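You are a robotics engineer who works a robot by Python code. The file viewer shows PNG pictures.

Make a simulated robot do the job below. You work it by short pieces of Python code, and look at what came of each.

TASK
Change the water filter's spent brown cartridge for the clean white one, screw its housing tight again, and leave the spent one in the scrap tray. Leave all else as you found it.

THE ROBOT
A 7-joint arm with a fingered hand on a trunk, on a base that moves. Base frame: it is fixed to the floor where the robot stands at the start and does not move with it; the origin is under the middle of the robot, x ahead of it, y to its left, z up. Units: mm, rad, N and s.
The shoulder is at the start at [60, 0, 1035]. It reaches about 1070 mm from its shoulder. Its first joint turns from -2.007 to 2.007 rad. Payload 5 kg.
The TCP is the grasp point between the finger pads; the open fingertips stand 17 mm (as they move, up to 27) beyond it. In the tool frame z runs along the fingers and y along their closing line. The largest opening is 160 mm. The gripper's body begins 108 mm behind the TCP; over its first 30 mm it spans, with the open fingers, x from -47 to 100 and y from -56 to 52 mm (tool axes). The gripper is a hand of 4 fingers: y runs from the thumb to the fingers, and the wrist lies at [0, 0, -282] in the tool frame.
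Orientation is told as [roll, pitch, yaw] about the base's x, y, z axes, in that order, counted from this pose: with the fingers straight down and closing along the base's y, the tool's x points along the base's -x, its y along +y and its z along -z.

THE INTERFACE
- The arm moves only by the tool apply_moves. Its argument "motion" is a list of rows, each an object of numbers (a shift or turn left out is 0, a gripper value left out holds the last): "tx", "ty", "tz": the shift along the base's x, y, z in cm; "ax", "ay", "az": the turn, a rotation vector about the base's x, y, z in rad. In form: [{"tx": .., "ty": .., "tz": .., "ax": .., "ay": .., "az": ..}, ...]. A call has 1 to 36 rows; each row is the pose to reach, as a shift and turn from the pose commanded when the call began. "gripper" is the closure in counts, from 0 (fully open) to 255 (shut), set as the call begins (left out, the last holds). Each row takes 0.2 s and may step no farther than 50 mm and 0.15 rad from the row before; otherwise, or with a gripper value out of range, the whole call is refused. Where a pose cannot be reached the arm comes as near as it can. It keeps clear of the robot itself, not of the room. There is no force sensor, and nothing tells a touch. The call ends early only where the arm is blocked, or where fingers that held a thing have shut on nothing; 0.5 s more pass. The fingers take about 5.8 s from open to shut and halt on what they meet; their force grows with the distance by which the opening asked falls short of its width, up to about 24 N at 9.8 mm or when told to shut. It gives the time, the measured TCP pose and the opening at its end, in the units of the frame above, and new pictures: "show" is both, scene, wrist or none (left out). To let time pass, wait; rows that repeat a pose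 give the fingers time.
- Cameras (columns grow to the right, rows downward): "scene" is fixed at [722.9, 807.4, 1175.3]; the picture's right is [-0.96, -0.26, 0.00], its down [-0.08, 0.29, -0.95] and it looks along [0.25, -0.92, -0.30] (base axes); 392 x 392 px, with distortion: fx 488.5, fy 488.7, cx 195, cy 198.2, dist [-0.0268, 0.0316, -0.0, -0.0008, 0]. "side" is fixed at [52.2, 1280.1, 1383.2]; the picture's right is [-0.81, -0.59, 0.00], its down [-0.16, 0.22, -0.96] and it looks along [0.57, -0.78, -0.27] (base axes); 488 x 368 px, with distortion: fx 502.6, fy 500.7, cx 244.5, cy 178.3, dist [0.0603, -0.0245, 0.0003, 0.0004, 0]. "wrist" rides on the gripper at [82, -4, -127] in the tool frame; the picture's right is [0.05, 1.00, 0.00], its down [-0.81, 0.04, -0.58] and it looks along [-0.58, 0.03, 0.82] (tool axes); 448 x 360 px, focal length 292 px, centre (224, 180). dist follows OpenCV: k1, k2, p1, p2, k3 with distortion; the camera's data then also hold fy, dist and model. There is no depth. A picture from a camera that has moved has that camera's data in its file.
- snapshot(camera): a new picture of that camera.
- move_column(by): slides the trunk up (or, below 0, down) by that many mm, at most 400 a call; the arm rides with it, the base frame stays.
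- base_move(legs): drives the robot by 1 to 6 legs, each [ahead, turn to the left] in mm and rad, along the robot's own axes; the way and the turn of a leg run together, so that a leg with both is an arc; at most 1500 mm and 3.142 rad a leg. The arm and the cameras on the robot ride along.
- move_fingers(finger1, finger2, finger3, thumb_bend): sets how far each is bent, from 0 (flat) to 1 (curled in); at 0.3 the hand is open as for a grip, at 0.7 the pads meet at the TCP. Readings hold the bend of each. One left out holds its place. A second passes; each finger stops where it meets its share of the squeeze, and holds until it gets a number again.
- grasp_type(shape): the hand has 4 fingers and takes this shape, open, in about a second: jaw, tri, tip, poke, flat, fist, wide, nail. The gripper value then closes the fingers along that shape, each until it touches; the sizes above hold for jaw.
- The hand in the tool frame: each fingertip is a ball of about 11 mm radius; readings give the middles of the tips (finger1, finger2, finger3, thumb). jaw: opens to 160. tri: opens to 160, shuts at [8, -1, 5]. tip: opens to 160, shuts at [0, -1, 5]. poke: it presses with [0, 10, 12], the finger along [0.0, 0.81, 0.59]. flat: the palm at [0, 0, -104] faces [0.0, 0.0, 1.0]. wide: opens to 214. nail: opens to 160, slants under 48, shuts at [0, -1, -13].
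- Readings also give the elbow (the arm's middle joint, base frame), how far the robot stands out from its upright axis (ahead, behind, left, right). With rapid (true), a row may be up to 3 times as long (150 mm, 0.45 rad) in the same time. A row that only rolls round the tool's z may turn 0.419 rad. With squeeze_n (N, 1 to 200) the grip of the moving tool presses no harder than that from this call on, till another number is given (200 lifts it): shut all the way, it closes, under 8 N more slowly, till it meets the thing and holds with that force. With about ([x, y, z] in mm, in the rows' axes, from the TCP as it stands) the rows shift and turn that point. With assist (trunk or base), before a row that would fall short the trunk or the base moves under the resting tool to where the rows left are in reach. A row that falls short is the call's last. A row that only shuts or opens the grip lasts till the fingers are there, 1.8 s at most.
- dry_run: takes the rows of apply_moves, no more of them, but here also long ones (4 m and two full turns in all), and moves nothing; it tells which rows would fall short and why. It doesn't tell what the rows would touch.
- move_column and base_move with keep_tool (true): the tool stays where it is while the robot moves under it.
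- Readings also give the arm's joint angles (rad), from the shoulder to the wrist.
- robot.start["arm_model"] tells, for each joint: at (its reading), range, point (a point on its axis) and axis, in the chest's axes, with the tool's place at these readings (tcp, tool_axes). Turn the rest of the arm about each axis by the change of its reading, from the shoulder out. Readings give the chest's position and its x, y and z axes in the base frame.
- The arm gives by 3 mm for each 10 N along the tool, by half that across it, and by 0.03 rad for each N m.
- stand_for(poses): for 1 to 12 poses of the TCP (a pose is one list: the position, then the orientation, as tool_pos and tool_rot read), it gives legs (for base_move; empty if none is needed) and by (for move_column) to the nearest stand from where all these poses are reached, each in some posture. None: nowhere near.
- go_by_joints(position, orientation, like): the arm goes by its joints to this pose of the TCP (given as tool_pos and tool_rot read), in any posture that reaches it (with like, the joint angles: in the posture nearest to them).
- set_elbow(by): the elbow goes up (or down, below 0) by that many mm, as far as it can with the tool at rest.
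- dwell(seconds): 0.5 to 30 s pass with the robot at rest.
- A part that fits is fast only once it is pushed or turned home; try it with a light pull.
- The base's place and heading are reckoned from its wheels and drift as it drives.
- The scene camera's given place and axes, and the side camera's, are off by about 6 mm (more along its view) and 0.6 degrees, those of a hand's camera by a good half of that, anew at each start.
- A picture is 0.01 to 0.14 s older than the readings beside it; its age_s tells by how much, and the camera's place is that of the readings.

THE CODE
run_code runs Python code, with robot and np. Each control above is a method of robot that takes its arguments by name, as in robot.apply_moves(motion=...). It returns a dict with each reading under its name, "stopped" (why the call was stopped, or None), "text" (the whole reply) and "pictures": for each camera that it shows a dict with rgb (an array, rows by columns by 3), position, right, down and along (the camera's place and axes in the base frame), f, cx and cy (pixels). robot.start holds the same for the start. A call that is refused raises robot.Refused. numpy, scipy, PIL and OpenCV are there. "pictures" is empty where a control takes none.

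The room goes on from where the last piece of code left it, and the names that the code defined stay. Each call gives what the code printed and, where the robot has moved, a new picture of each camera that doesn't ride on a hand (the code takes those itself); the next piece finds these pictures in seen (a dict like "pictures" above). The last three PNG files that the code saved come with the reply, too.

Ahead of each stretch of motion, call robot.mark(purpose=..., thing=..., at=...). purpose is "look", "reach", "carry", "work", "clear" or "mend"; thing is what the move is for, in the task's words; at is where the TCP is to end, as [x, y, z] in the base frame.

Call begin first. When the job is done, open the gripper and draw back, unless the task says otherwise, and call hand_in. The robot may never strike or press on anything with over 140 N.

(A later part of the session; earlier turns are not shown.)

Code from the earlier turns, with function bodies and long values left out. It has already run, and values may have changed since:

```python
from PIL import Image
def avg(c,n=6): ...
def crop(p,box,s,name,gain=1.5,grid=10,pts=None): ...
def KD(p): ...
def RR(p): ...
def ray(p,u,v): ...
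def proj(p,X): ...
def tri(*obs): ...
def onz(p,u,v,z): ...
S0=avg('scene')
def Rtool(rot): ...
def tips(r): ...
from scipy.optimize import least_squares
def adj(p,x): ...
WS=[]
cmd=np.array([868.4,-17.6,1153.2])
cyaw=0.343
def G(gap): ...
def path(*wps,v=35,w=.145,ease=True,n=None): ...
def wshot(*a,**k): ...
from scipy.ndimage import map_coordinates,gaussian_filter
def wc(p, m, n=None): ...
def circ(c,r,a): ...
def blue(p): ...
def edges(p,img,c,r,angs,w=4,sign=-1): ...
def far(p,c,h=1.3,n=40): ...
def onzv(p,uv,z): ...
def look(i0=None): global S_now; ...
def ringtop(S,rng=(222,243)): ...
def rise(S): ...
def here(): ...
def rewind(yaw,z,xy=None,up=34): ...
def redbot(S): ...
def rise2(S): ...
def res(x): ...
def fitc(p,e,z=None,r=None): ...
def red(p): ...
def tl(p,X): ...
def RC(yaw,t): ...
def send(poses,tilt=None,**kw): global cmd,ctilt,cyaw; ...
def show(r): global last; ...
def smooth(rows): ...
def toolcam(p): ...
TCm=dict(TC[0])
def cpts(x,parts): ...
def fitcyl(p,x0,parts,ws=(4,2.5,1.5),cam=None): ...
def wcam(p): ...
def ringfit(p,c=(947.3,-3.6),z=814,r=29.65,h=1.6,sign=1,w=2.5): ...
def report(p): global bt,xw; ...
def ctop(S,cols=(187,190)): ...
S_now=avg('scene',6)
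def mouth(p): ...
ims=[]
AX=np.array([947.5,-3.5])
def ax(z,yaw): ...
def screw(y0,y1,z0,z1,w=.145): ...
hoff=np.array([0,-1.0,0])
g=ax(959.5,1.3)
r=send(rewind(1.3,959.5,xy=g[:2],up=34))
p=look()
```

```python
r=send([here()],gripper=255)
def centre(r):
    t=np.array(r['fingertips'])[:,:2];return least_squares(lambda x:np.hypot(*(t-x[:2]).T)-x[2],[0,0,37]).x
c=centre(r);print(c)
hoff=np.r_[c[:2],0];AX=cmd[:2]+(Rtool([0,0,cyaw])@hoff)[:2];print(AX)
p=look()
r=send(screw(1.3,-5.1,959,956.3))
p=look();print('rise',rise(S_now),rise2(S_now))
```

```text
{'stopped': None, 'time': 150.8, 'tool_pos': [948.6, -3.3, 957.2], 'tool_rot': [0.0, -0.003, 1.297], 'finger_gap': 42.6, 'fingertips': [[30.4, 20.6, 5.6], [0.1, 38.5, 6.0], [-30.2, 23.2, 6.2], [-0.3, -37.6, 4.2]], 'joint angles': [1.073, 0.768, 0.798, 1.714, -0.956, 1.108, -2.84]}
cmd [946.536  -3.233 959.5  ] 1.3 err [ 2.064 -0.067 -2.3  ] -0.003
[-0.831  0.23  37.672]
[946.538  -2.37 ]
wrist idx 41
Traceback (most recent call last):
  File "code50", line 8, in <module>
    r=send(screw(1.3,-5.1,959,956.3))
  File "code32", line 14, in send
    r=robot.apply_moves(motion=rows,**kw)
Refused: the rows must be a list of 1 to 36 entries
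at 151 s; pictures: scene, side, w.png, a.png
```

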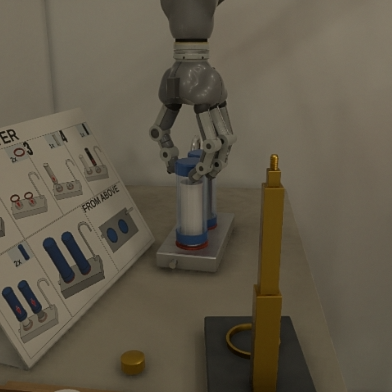

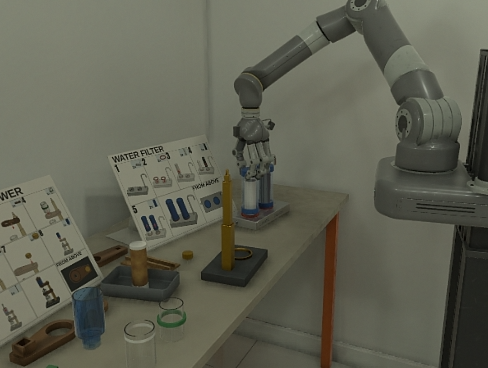

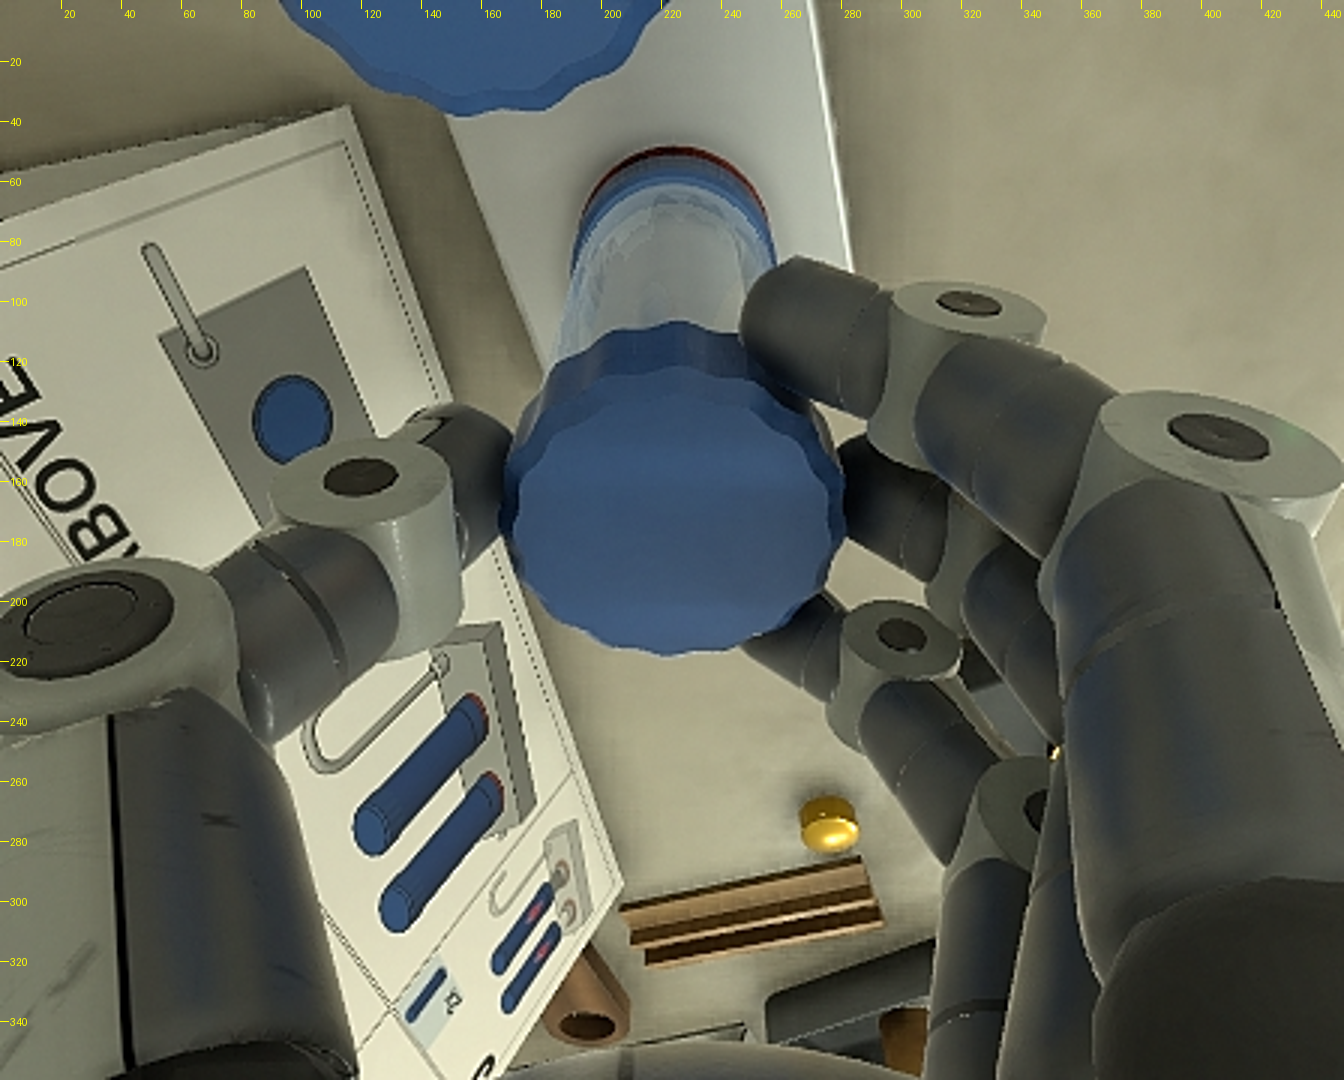

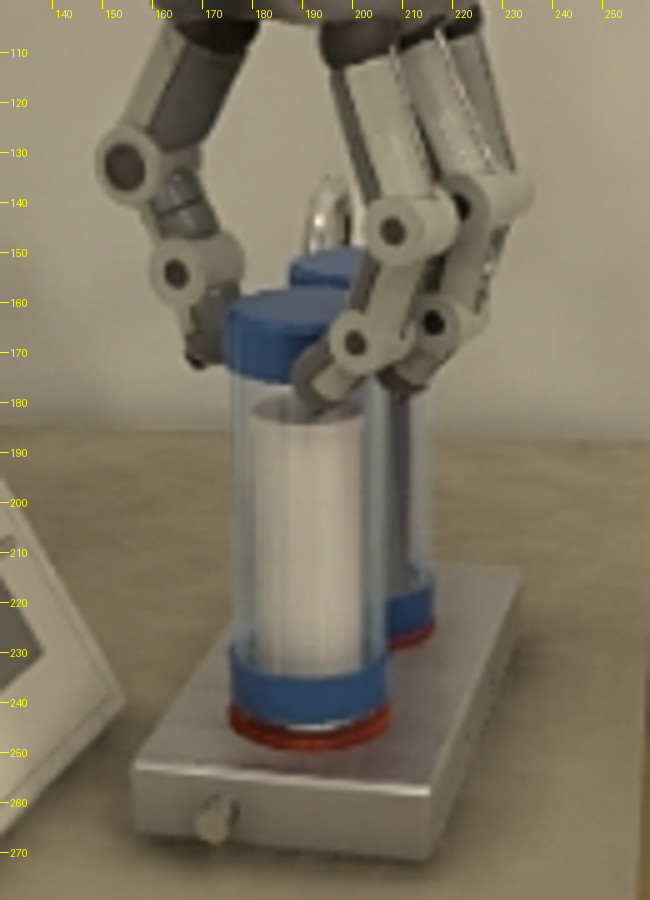

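```python
AX=np.array([947.2,-2.8])
rows=screw(1.3,-5.1,959,956.3)
r=send(rows[:23]);assert not r['stopped']
r=send(rows[23:])
p=look();print('rise',rise(S_now),rise2(S_now))
```

```text
{'stopped': None, 'time': 155.8, 'tool_pos': [947.7, -2.4, 956.4], 'tool_rot': [-0.002, 0.0, -1.902], 'finger_gap': 42.4, 'fingertips': [[31.0, 19.9, 6.8], [-0.3, 37.1, 5.8], [-30.2, 23.2, 6.2], [-0.1, -39.1, 3.8]], 'joint angles': [0.623, 0.62, 0.176, 1.712, -0.396, 0.963, 0.035]}
cmd [947.252  -1.939 957.65 ] -1.9 err [ 0.448 -0.461 -1.25 ] -0.002
{'stopped': None, 'time': 160.7, 'tool_pos': [946.1, -3.9, 955.1], 'tool_rot': [0.001, 0.001, 1.185], 'finger_gap': 42.2, 'fingertips': [[29.9, 19.8, 7.2], [-0.3, 37.1, 5.8], [-30.2, 23.2, 6.2], [-0.3, -37.8, 4.2]], 'joint angles': [0.059, 0.693, -0.579, 1.712, 0.194, 1.03, 2.756]}
cmd [947.098  -3.656 956.3  ] -5.1 err [-0.998 -0.244 -1.2  ] 0.0018
wrist idx 42
rise 0.51 1.3
at 161 s; pictures: scene, side, w.png, a.png
```

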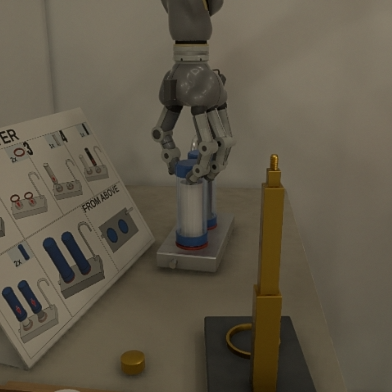

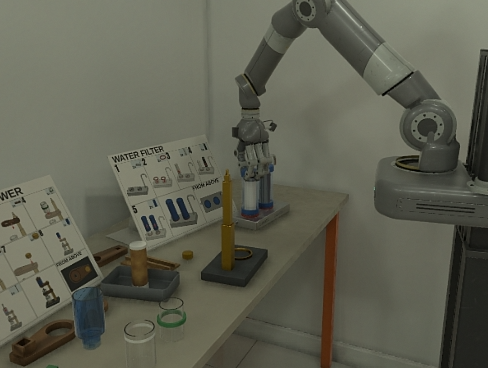

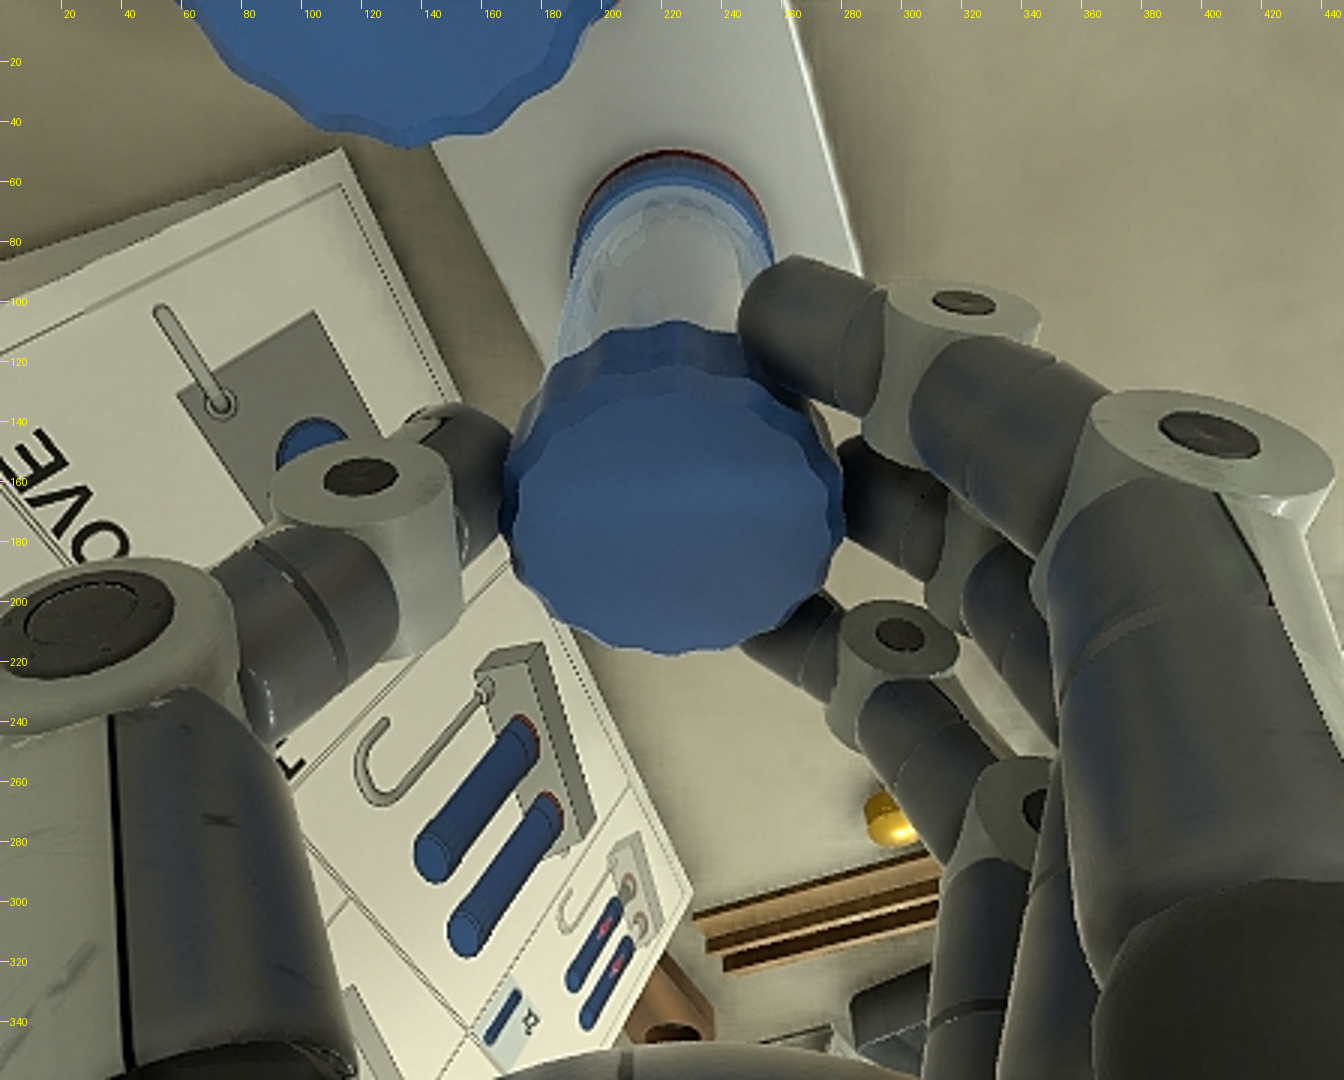

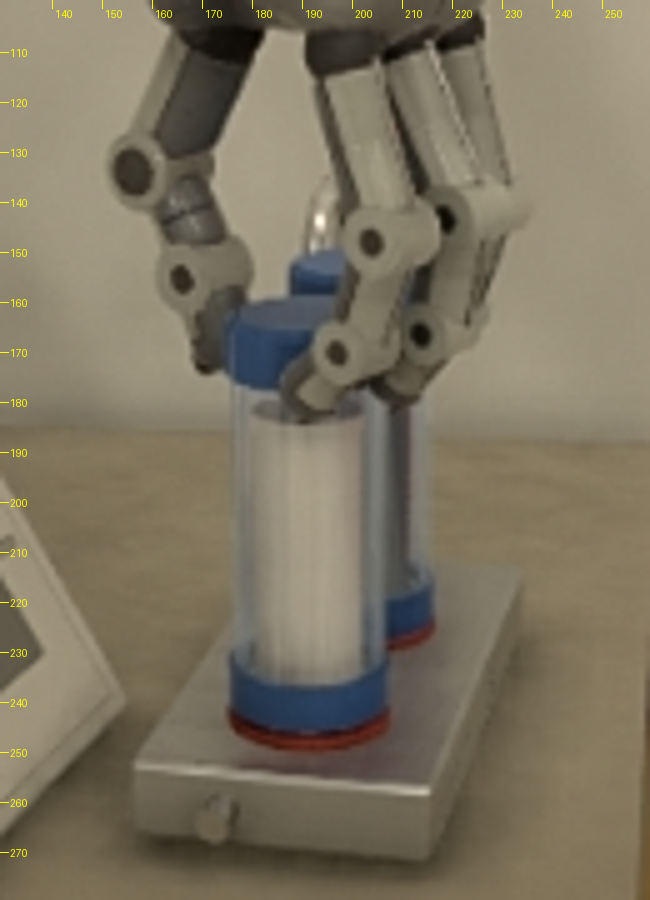

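```python
robot.mark(purpose='work',thing='screw the housing tight',at=[947,-3,955])
r=send([here()],gripper=G(80))
assert r['finger_gap']>70
hoff=np.array([0,-.7,0]);g=ax(957.5,-1.2)
r=send(rewind(-1.2,957.5,xy=g[:2],up=34))
r=send([here()],gripper=255)
c=centre(r);print(c);hoff=np.r_[c[:2],0];print(cmd[:2]+(Rtool([0,0,cyaw])@hoff)[:2])
p=look();print('rise',rise(S_now),rise2(S_now))
def rib(p,c=None,zt=-7):
    # phase of the 16 ribs in the tool frame from the cap's near and far outline
    b=blue(p);c=centre({'fingertips':p['tips']})[:2] if c is None else c
    a=np.linspace(np.pi-.9,np.pi+.9,120);e=edges(TCm,b,[c[0]+1,c[1],zt],28.3,a,w=3.5);X=onzv(TCm,e,zt)[:,:2]-c
    th=np.arctan2(X[:,1],X[:,0]);rr=np.hypot(*X.T);A=np.c_[np.ones(len(th)),np.cos(th),np.sin(th),np.cos(16*th),np.sin(16*th)]
    k=least_squares(lambda k:A@k-rr,[28,0,0,0,0],loss='soft_l1',f_scale=.2).x;return round(np.arctan2(k[4],k[3])/16,3),round(np.hypot(k[3],k[4]),2)
def basex(S):
    b=blue(S)
    def cen(rows,lo,hi):
        v=b[rows[0]:rows[1],lo:hi].mean(0);v=np.clip((v-v[:2].mean())/(.2),0,1);return (v*np.arange(lo,hi)).sum()/v.sum()
    return round(cen((153,158),180,225),2),round(cen((238,241),168,214),2)
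for i in[3,4,5,6,41,42,43]:print(i,rib(WS[i]),basex(WS[i]['S']))
print(basex(S0))
```

```text
{'stopped': None, 'time': 162.2, 'tool_pos': [946.4, -3.6, 954.9], 'tool_rot': [0.001, -0.001, 1.185], 'finger_gap': 81.0, 'fingertips': [[30.2, 51.4, 6.9], [0.3, 49.9, 7.1], [-30.1, 51.5, 7.3], [-0.6, -54.2, 3.6]], 'joint angles': [0.061, 0.693, -0.579, 1.712, 0.195, 1.03, 2.754]}
cmd [947.098  -3.656 956.3  ] -5.1 err [-0.698  0.056 -1.4  ] 0.0018
{'stopped': None, 'time': 165.9, 'tool_pos': [946.5, -1.7, 955.1], 'tool_rot': [0.002, 0.005, -1.203], 'finger_gap': 80.7, 'fingertips': [[30.2, 51.4, 6.9], [0.3, 49.9, 7.1], [-30.1, 51.5, 7.3], [0.1, -53.4, 3.9]], 'joint angles': [0.696, 0.63, 0.269, 1.71, -0.466, 0.97, -0.618]}
cmd [947.852  -2.546 957.5  ] -1.2 err [-1.352  0.846 -2.4  ] -0.003
{'stopped': None, 'time': 168.6, 'tool_pos': [948.0, -1.6, 956.0], 'tool_rot': [0.003, 0.005, -1.205], 'finger_gap': 43.3, 'fingertips': [[30.5, 18.5, 5.9], [0.5, 36.5, 6.2], [-29.7, 20.7, 5.7], [-0.8, -39.8, 3.9]], 'joint angles': [0.696, 0.63, 0.269, 1.712, -0.464, 0.967, -0.614]}
cmd [947.852  -2.546 957.5  ] -1.2 err [ 0.148  0.946 -1.5  ] -0.005
[-0.393 -1.967 37.605]
[946.161  -3.625]
wrist idx 43
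rise 0.59 1.38
3 (np.float64(-0.062), np.float64(0.43)) (np.float64(194.18), np.float64(191.71))
4 (np.float64(-0.045), np.float64(0.41)) (np.float64(197.27), np.float64(191.73))
5 (np.float64(-0.05), np.float64(0.44)) (np.float64(198.13), np.float64(192.52))
6 (np.float64(-0.053), np.float64(0.36)) (np.float64(193.7), np.float64(191.78))
41 (np.float64(-0.017), np.float64(0.42)) (np.float64(193.74), np.float64(191.75))
42 (np.float64(-0.074), np.float64(0.44)) (np.float64(192.84), np.float64(191.74))
43 (np.float64(-0.08), np.float64(0.44)) (np.float64(198.75), np.float64(191.65))
(np.float64(202.46), np.float64(191.7))
at 169 s; pictures: scene, side, w.png, a.png
```

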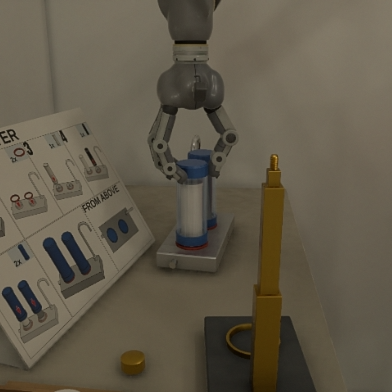

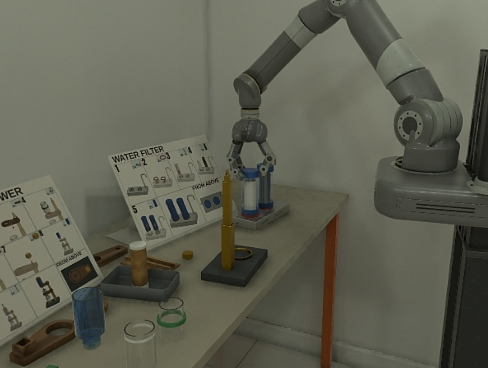

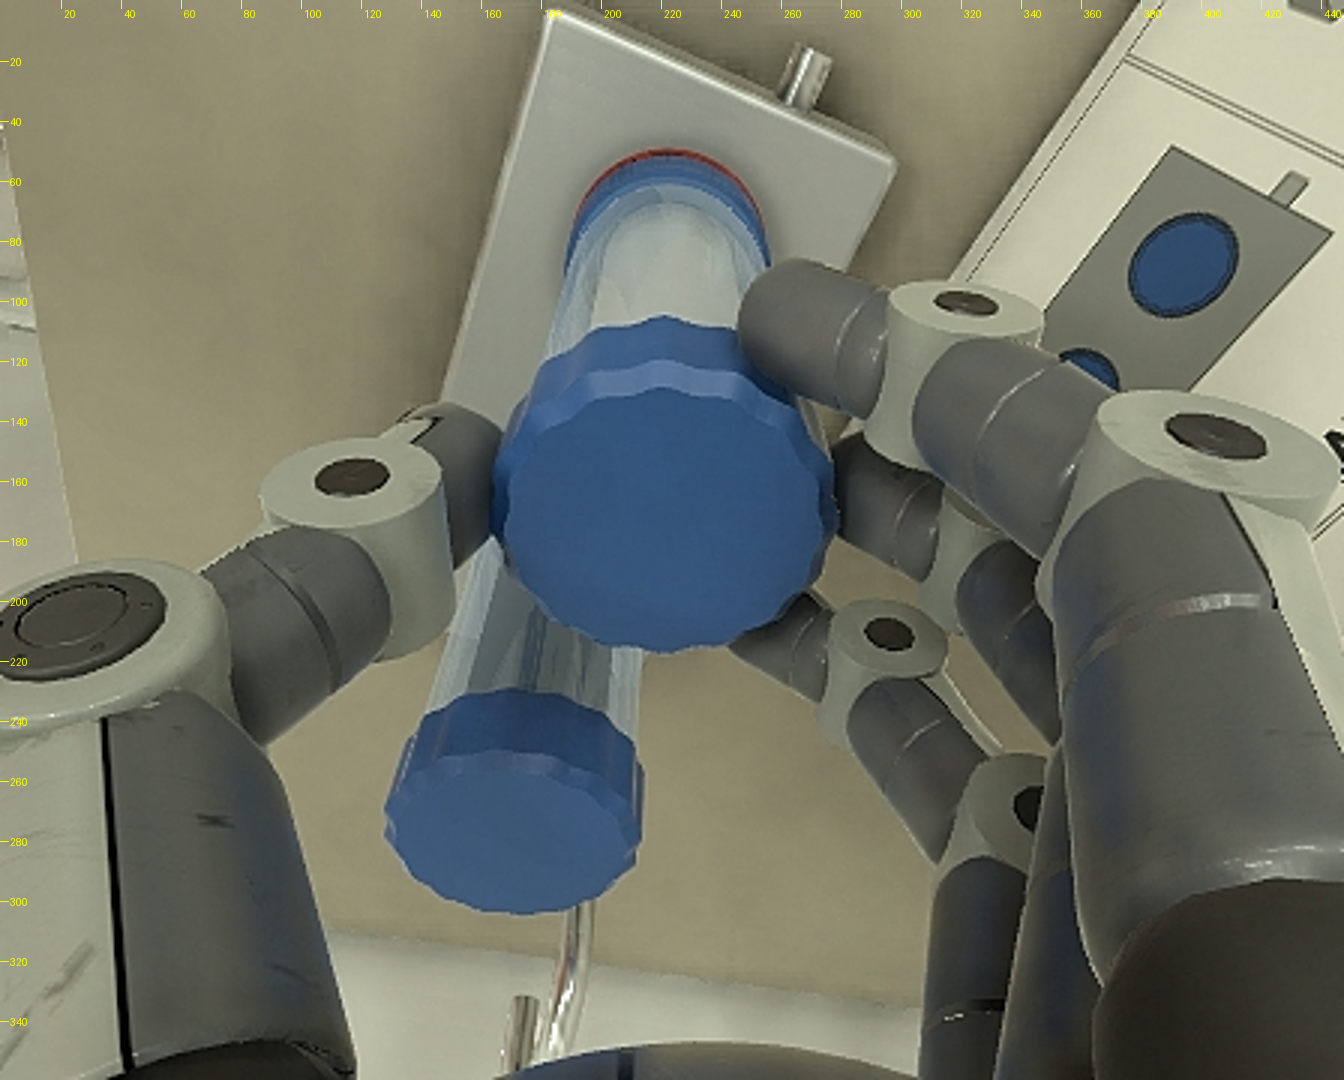

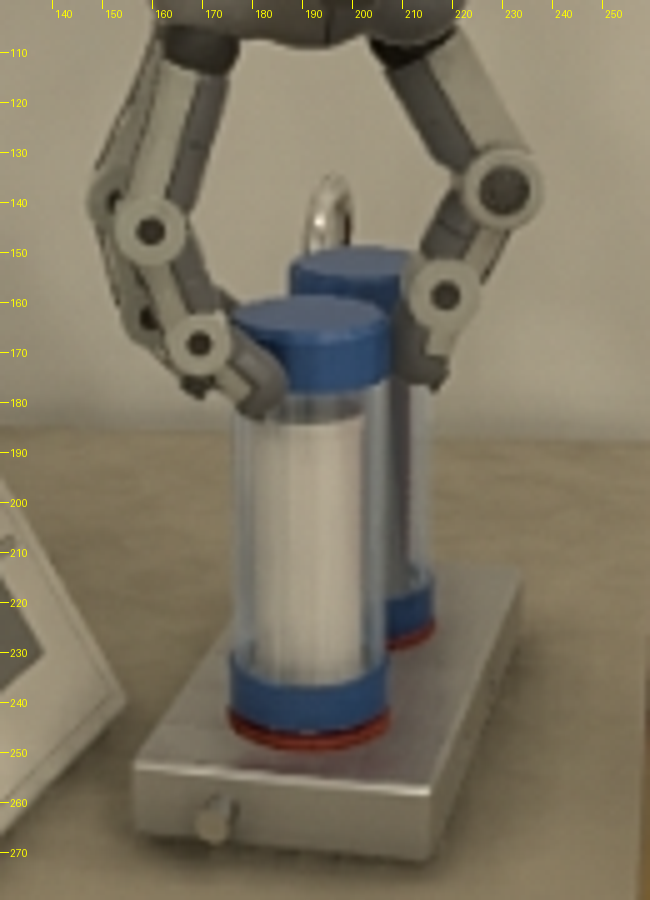

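```python
AX=np.array([946.7,-3.2]);hoff=np.array([-.4,-1.5,0])
def bshift(S,ref=None):
    ref=S0 if ref is None else ref
    g=lambda s:(lambda a:(a-gaussian_filter(a,2.5)).astype(np.float32))(blue(s)*300)
    a=g(ref)[208:232,218:233];best=[]
    for dx in np.arange(-12,12,.1):
        yy,xx=np.mgrid[208:232,218:233];b=map_coordinates(g.__call__(S) if dx==-12 else GS,[yy,xx+dx],order=1)
        if dx==-12:GS=g(S)
        best.append((np.corrcoef(a.ravel(),b.ravel())[0,1],dx))
    return np.round(max(best),2)
def status():
    p=look();print('rise',rise(S_now),rise2(S_now),'rib',rib(p,c=hoff[:2]),'base',bshift(S_now));return p
print('rib',rib(WS[43],c=hoff[:2]),bshift(WS[43]['S']))
r=send(screw(-1.2,-3.8,957,954.5));p=status()
```

```text
rib (np.float64(-0.069), np.float64(0.44)) [ 0.96 -0.1 ]
{'stopped': None, 'time': 172.7, 'tool_pos': [946.6, -4.4, 952.9], 'tool_rot': [0.003, 0.002, 2.487], 'finger_gap': 42.0, 'fingertips': [[30.5, 18.5, 5.9], [0.5, 36.5, 6.2], [-30.1, 20.7, 5.9], [-0.8, -39.8, 3.9]], 'joint angles': [0.244, 0.639, -0.325, 1.716, -0.002, 0.969, 1.628]}
cmd [946.099  -4.631 954.5  ] -3.8 err [ 0.501  0.231 -1.6  ] 0.0038
wrist idx 44
rise -0.55 0.24 rib (np.float64(-0.054), np.float64(0.48)) base [0.96 0.1 ]
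at 173 s; pictures: scene, side, w.png, a.png
```

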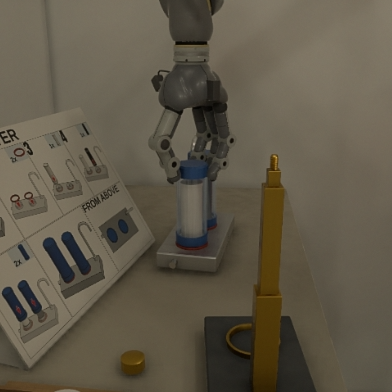

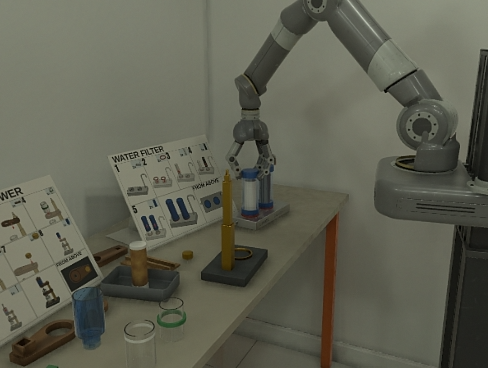

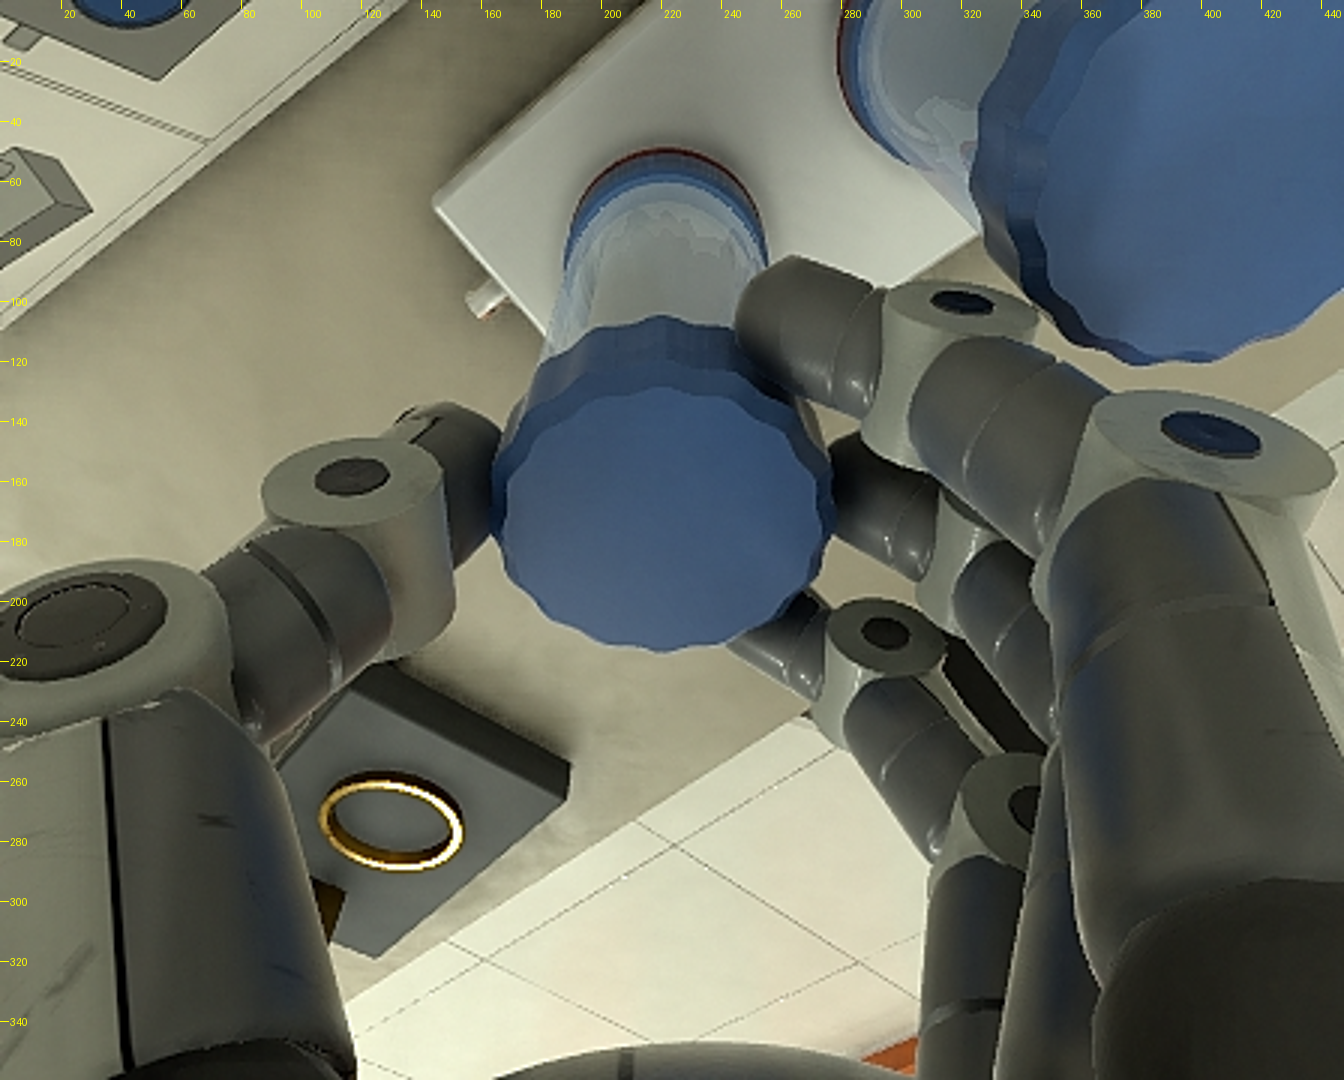

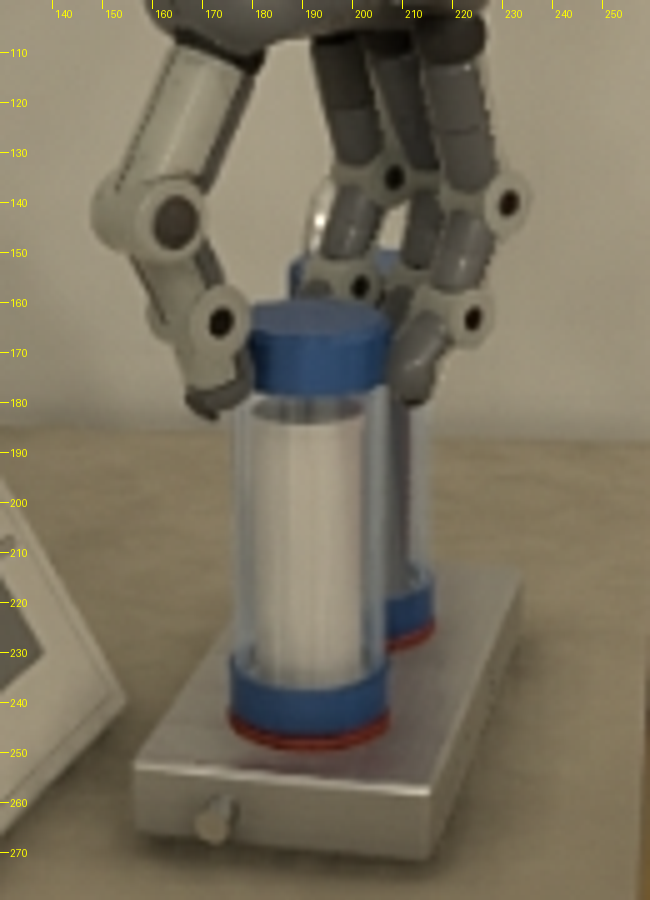

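```python
r=send(screw(-3.8,-4.2,953.5,952,w=.09));p=status()
```

```text
{'stopped': None, 'time': 174.2, 'tool_pos': [946.6, -3.5, 953.4], 'tool_rot': [0.0, 0.001, 2.083], 'finger_gap': 42.0, 'fingertips': [[30.5, 18.5, 5.9], [0.5, 36.5, 6.2], [-30.1, 20.7, 5.9], [-0.8, -39.8, 3.9]], 'joint angles': [0.166, 0.656, -0.431, 1.719, 0.086, 0.981, 1.96]}
cmd [945.589  -4.284 952.   ] -4.2 err [1.011 0.784 1.4  ] -0.0002
wrist idx 45
rise -0.67 0.12 rib (np.float64(-0.056), np.float64(0.45)) base [0.96 0.1 ]
at 174 s; pictures: scene, side, w.png, a.png
```

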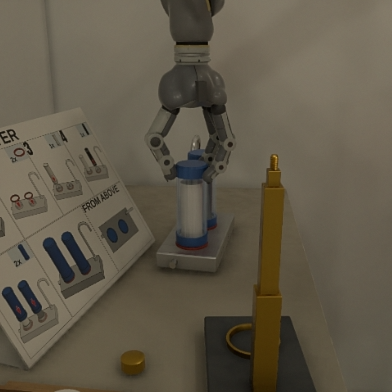

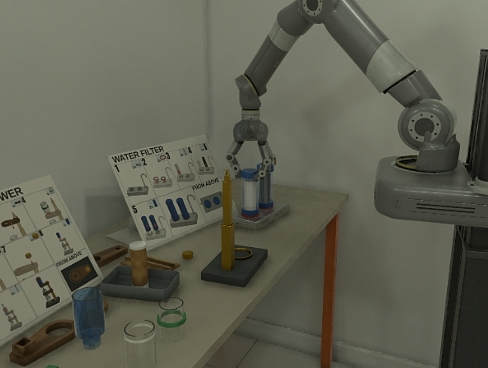

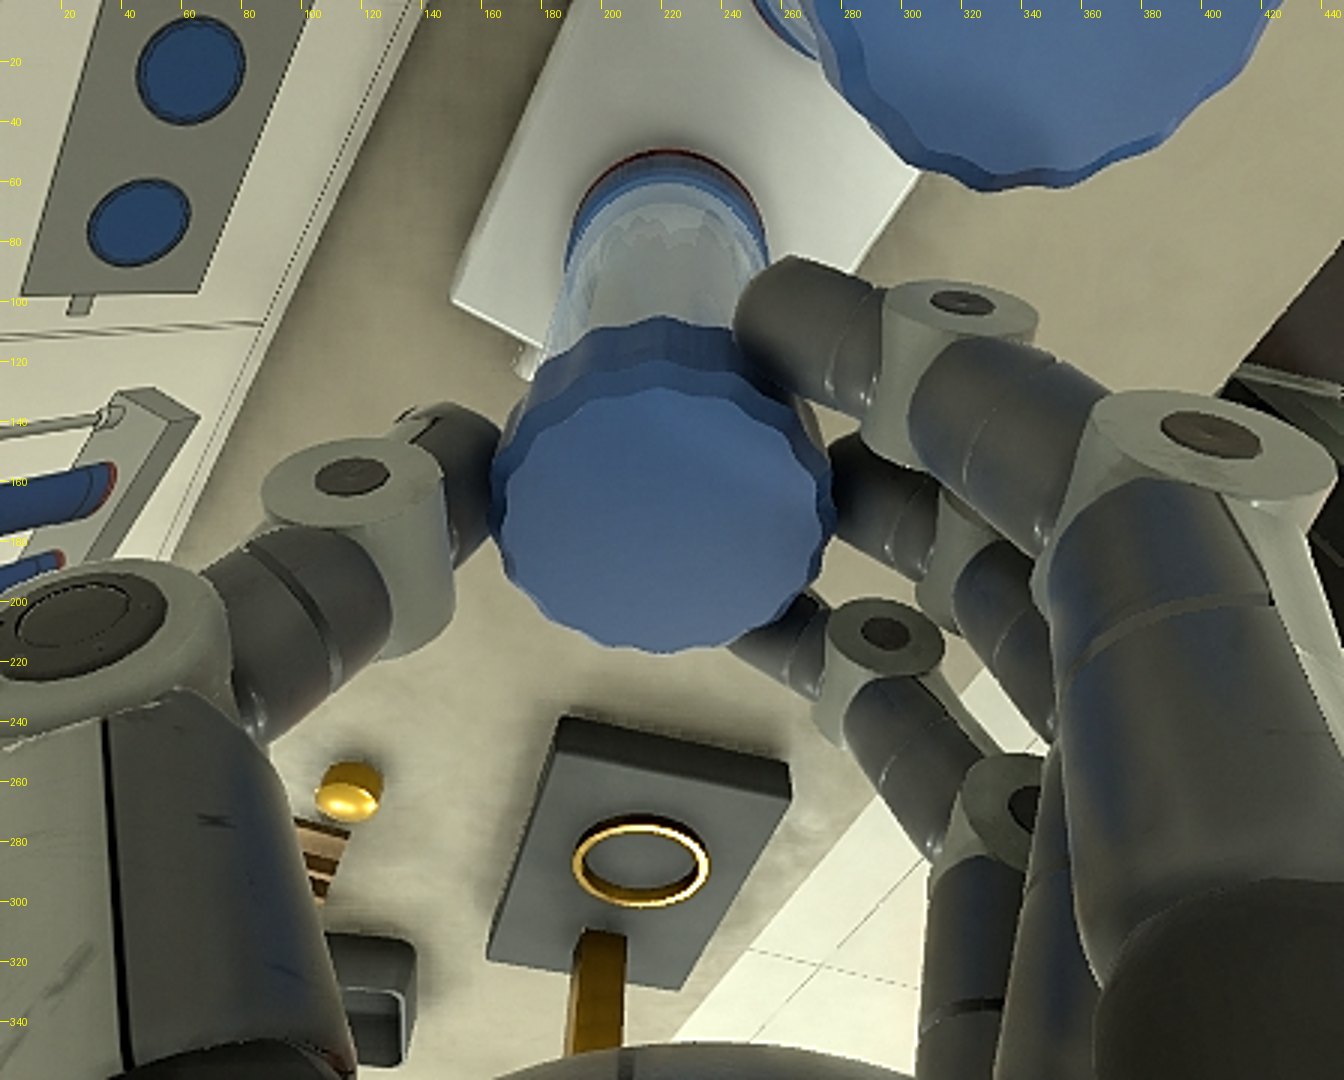

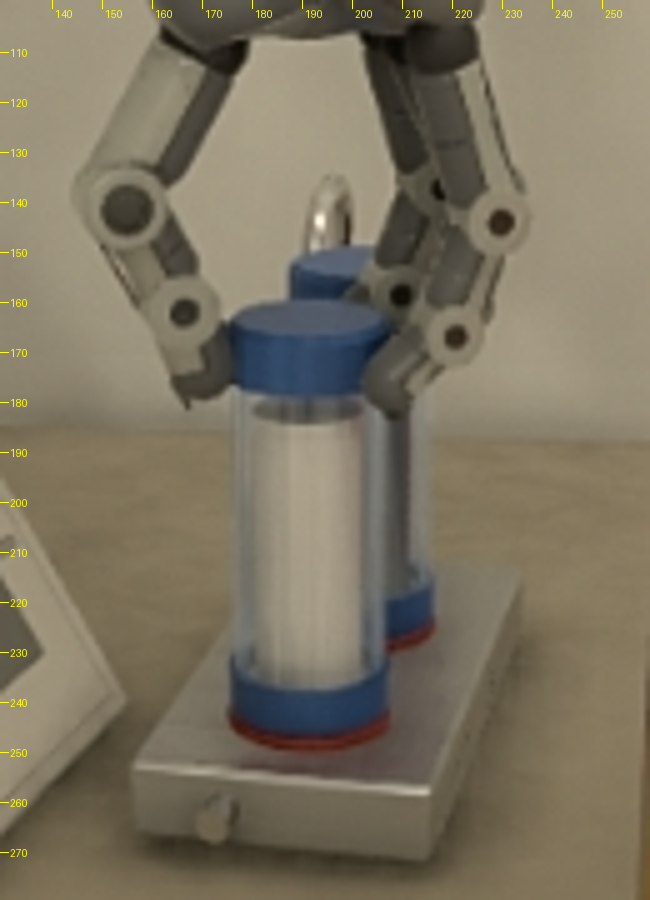

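```python
for k in range(4):
    r=send(screw(cyaw,cyaw-.25,952,952,w=.09));p=status()
    lag=(r['tool_rot'][2]-cyaw+np.pi)%(2*np.pi)-np.pi
    if r['stopped'] or lag>.013 or abs(bshift(S_now)[1])>1 or abs(rib(p,c=hoff[:2])[0]+.056)>.04:break
```

```text
{'stopped': None, 'time': 175.3, 'tool_pos': [946.3, -3.1, 953.4], 'tool_rot': [0.001, 0.001, 1.833], 'finger_gap': 42.0, 'fingertips': [[30.5, 18.5, 5.9], [0.5, 36.5, 6.2], [-30.1, 20.7, 5.9], [-0.8, -39.8, 3.9]], 'joint angles': [0.133, 0.665, -0.475, 1.721, 0.12, 0.99, 2.18]}
cmd [945.355  -3.975 952.   ] -4.45 err [0.945 0.875 1.4  ] -0.0002
wrist idx 46
rise -0.91 -0.12 rib (np.float64(-0.069), np.float64(0.49)) base [0.96 0.1 ]
{'stopped': None, 'time': 176.5, 'tool_pos': [945.4, -2.1, 953.2], 'tool_rot': [0.002, -0.001, 1.586], 'finger_gap': 41.8, 'fingertips': [[30.5, 18.5, 5.9], [0.5, 36.5, 6.2], [-30.1, 20.7, 5.9], [-0.8, -39.8, 3.9]], 'joint angles': [0.086, 0.684, -0.543, 1.717, 0.171, 1.012, 2.381]}
cmd [945.205  -3.619 952.   ] -4.7 err [0.195 1.519 1.2  ] 0.0028
wrist idx 47
rise -1.22 -0.43 rib (np.float64(-0.068), np.float64(0.45)) base [0.96 0.1 ]
{'stopped': None, 'time': 177.7, 'tool_pos': [945.3, -1.8, 953.1], 'tool_rot': [0.002, -0.002, 1.335], 'finger_gap': 41.8, 'fingertips': [[30.5, 18.5, 5.9], [0.5, 36.5, 6.2], [-30.1, 20.7, 5.9], [-0.8, -39.8, 3.9]], 'joint angles': [0.038, 0.703, -0.609, 1.719, 0.227, 1.03, 2.581]}
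cmd [945.148  -3.236 952.   ] -4.95 err [0.152 1.436 1.1  ] 0.0018
wrist idx 48
rise -1.26 -0.47 rib (np.float64(-0.077), np.float64(0.4)) base [0.97 0.1 ]
{'stopped': None, 'time': 178.8, 'tool_pos': [945.8, -3.1, 952.5], 'tool_rot': [0.002, -0.002, 1.087], 'finger_gap': 41.8, 'fingertips': [[30.5, 18.5, 5.9], [0.5, 36.5, 6.2], [-30.1, 20.7, 5.9], [-0.8, -39.8, 3.9]], 'joint angles': [-0.01, 0.724, -0.679, 1.723, 0.281, 1.051, 2.782]}
cmd [945.187  -2.851 952.   ] -5.2 err [ 0.613 -0.249  0.5  ] 0.0038
wrist idx 49
rise -1.42 -0.71 rib (np.float64(-0.074), np.float64(0.34)) base [0.96 0.1 ]
at 179 s; pictures: scene, side, w.png, a.png
```

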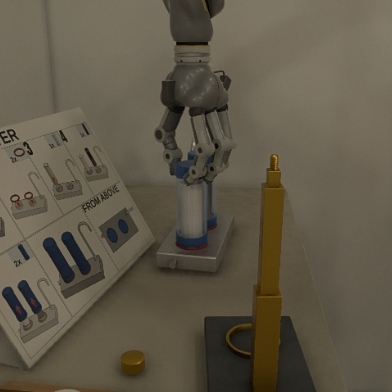

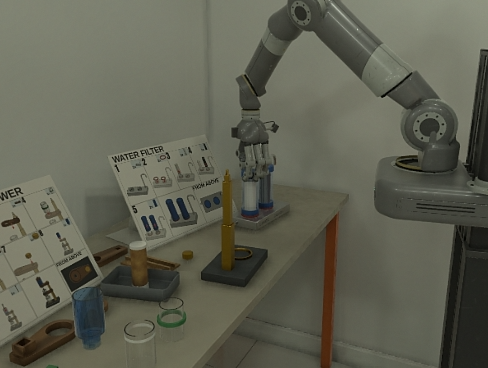

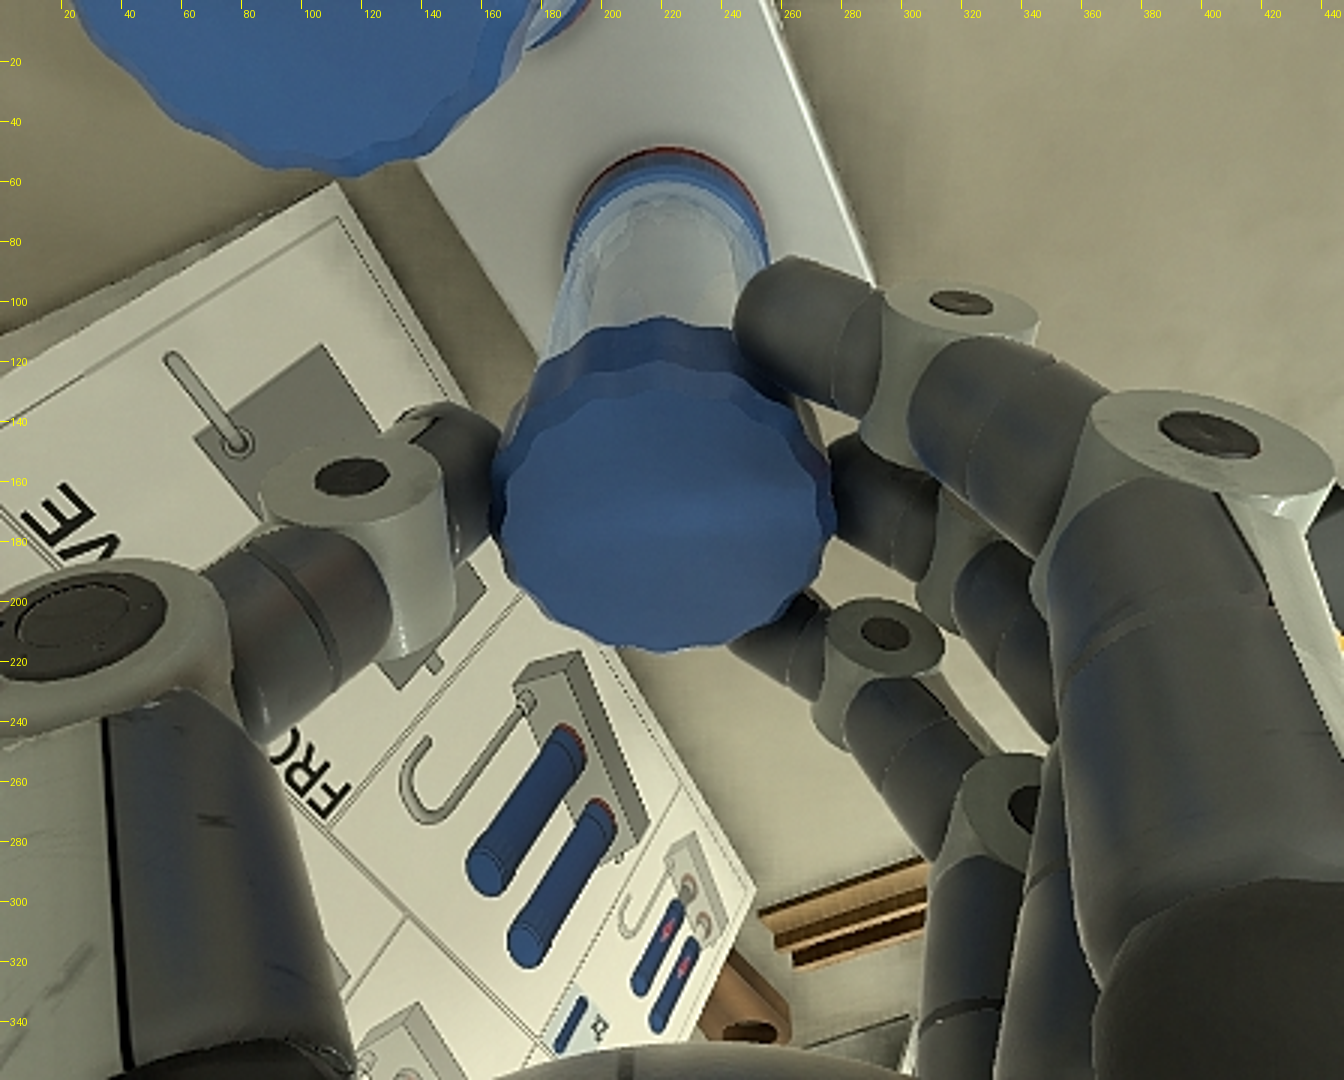

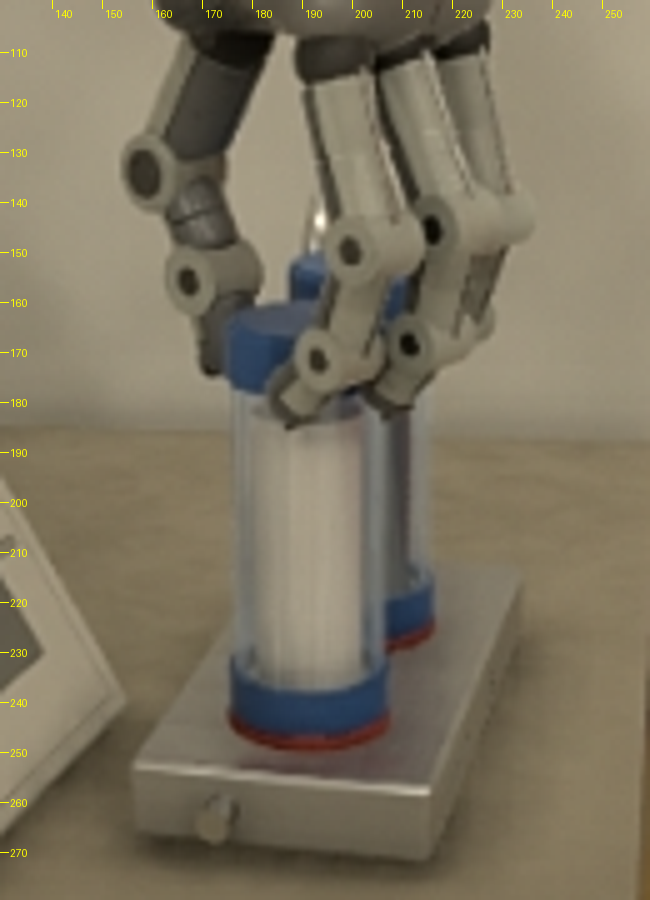

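```python
S_f=avg('scene',12)
def gapm(S):
    a=S['rgb'][:,186:196].mean(1);ys=np.arange(236,252,.02)
    b=map_coordinates(a[:,2]-a[:,0],[ys],order=3);hi=b[:200].max();i0=np.argmax(b[:250]);i=i0+np.argmax(b[i0:]<hi*.4)
    g=map_coordinates(a[:,1],[ys],order=3);j0=500+np.argmin(g[500:]);j=j0+np.argmax(g[j0:]>(g[j0]+g[-30:].mean())/2)
    y2=np.arange(172,183,.02);c=map_coordinates((S['rgb'][:,176:179,2]-S['rgb'][:,176:179,0]).mean(1),[y2],order=3)
    return round(ys[i],2),round(ys[j],2),round((ys[j]-ys[i])*1.97,2)
print('S0',gapm(S0))
for i in[3,4,5,6,7,8,9,13,37,38,39,42,43,44,45,46,47,48,49]:print(i,gapm(WS[i]['S']),rise2(WS[i]['S']))
print(gapm(S_f))
ims=[]
for S in[S0,S_f]:
    crop(S,(168,215,218,255),14,'a.png',gain=1.8);ims.append(np.array(Image.open('a.png')))
Image.fromarray(np.hstack(ims)).save('a.png')
send([ax(952,y) for y in np.arange(-5.3,-6.41,-.1)],dry=True);
```

```text
S0 (np.float64(245.68), np.float64(249.36), np.float64(7.25))
3 (np.float64(245.62), np.float64(249.36), np.float64(7.37)) 0.0
4 (np.float64(245.56), np.float64(249.32), np.float64(7.41)) 0.12
5 (np.float64(245.22), np.float64(249.42), np.float64(8.27)) 1.54
6 (np.float64(244.84), np.float64(249.42), np.float64(9.02)) 3.04
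7 (np.float64(244.9), np.float64(249.44), np.float64(8.94)) 2.88
8 (np.float64(243.94), np.float64(249.42), np.float64(10.8)) 4.61
9 (np.float64(243.42), np.float64(249.44), np.float64(11.86)) 6.07
13 (np.float64(242.28), np.float64(249.52), np.float64(14.26)) 8.23
37 (np.float64(241.98), np.float64(249.54), np.float64(14.89)) 8.19
38 (np.float64(243.16), np.float64(249.54), np.float64(12.57)) 6.18
39 (np.float64(243.78), np.float64(249.52), np.float64(11.31)) 4.41
42 (np.float64(245.3), np.float64(249.6), np.float64(8.47)) 1.3
43 (np.float64(245.3), np.float64(249.6), np.float64(8.47)) 1.38
44 (np.float64(245.78), np.float64(249.62), np.float64(7.56)) 0.24
45 (np.float64(245.82), np.float64(249.66), np.float64(7.56)) 0.12
46 (np.float64(245.84), np.float64(249.74), np.float64(7.68)) -0.12
47 (np.float64(245.86), np.float64(249.72), np.float64(7.6)) -0.43
48 (np.float64(245.86), np.float64(249.72), np.float64(7.6)) -0.47
49 (np.float64(245.8), np.float64(249.7), np.float64(7.68)) -0.71
(np.float64(245.82), np.float64(249.7), np.float64(7.64))
every row is in reach
fingertips at the last pose, as now bent (base frame): [[919.0, 21.0, 945.0], [950.0, 35.0, 945.0], [978.0, 15.0, 945.0], [942.0, -41.0, 947.0]]
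at 179 s; pictures: scene, side, a.png
```

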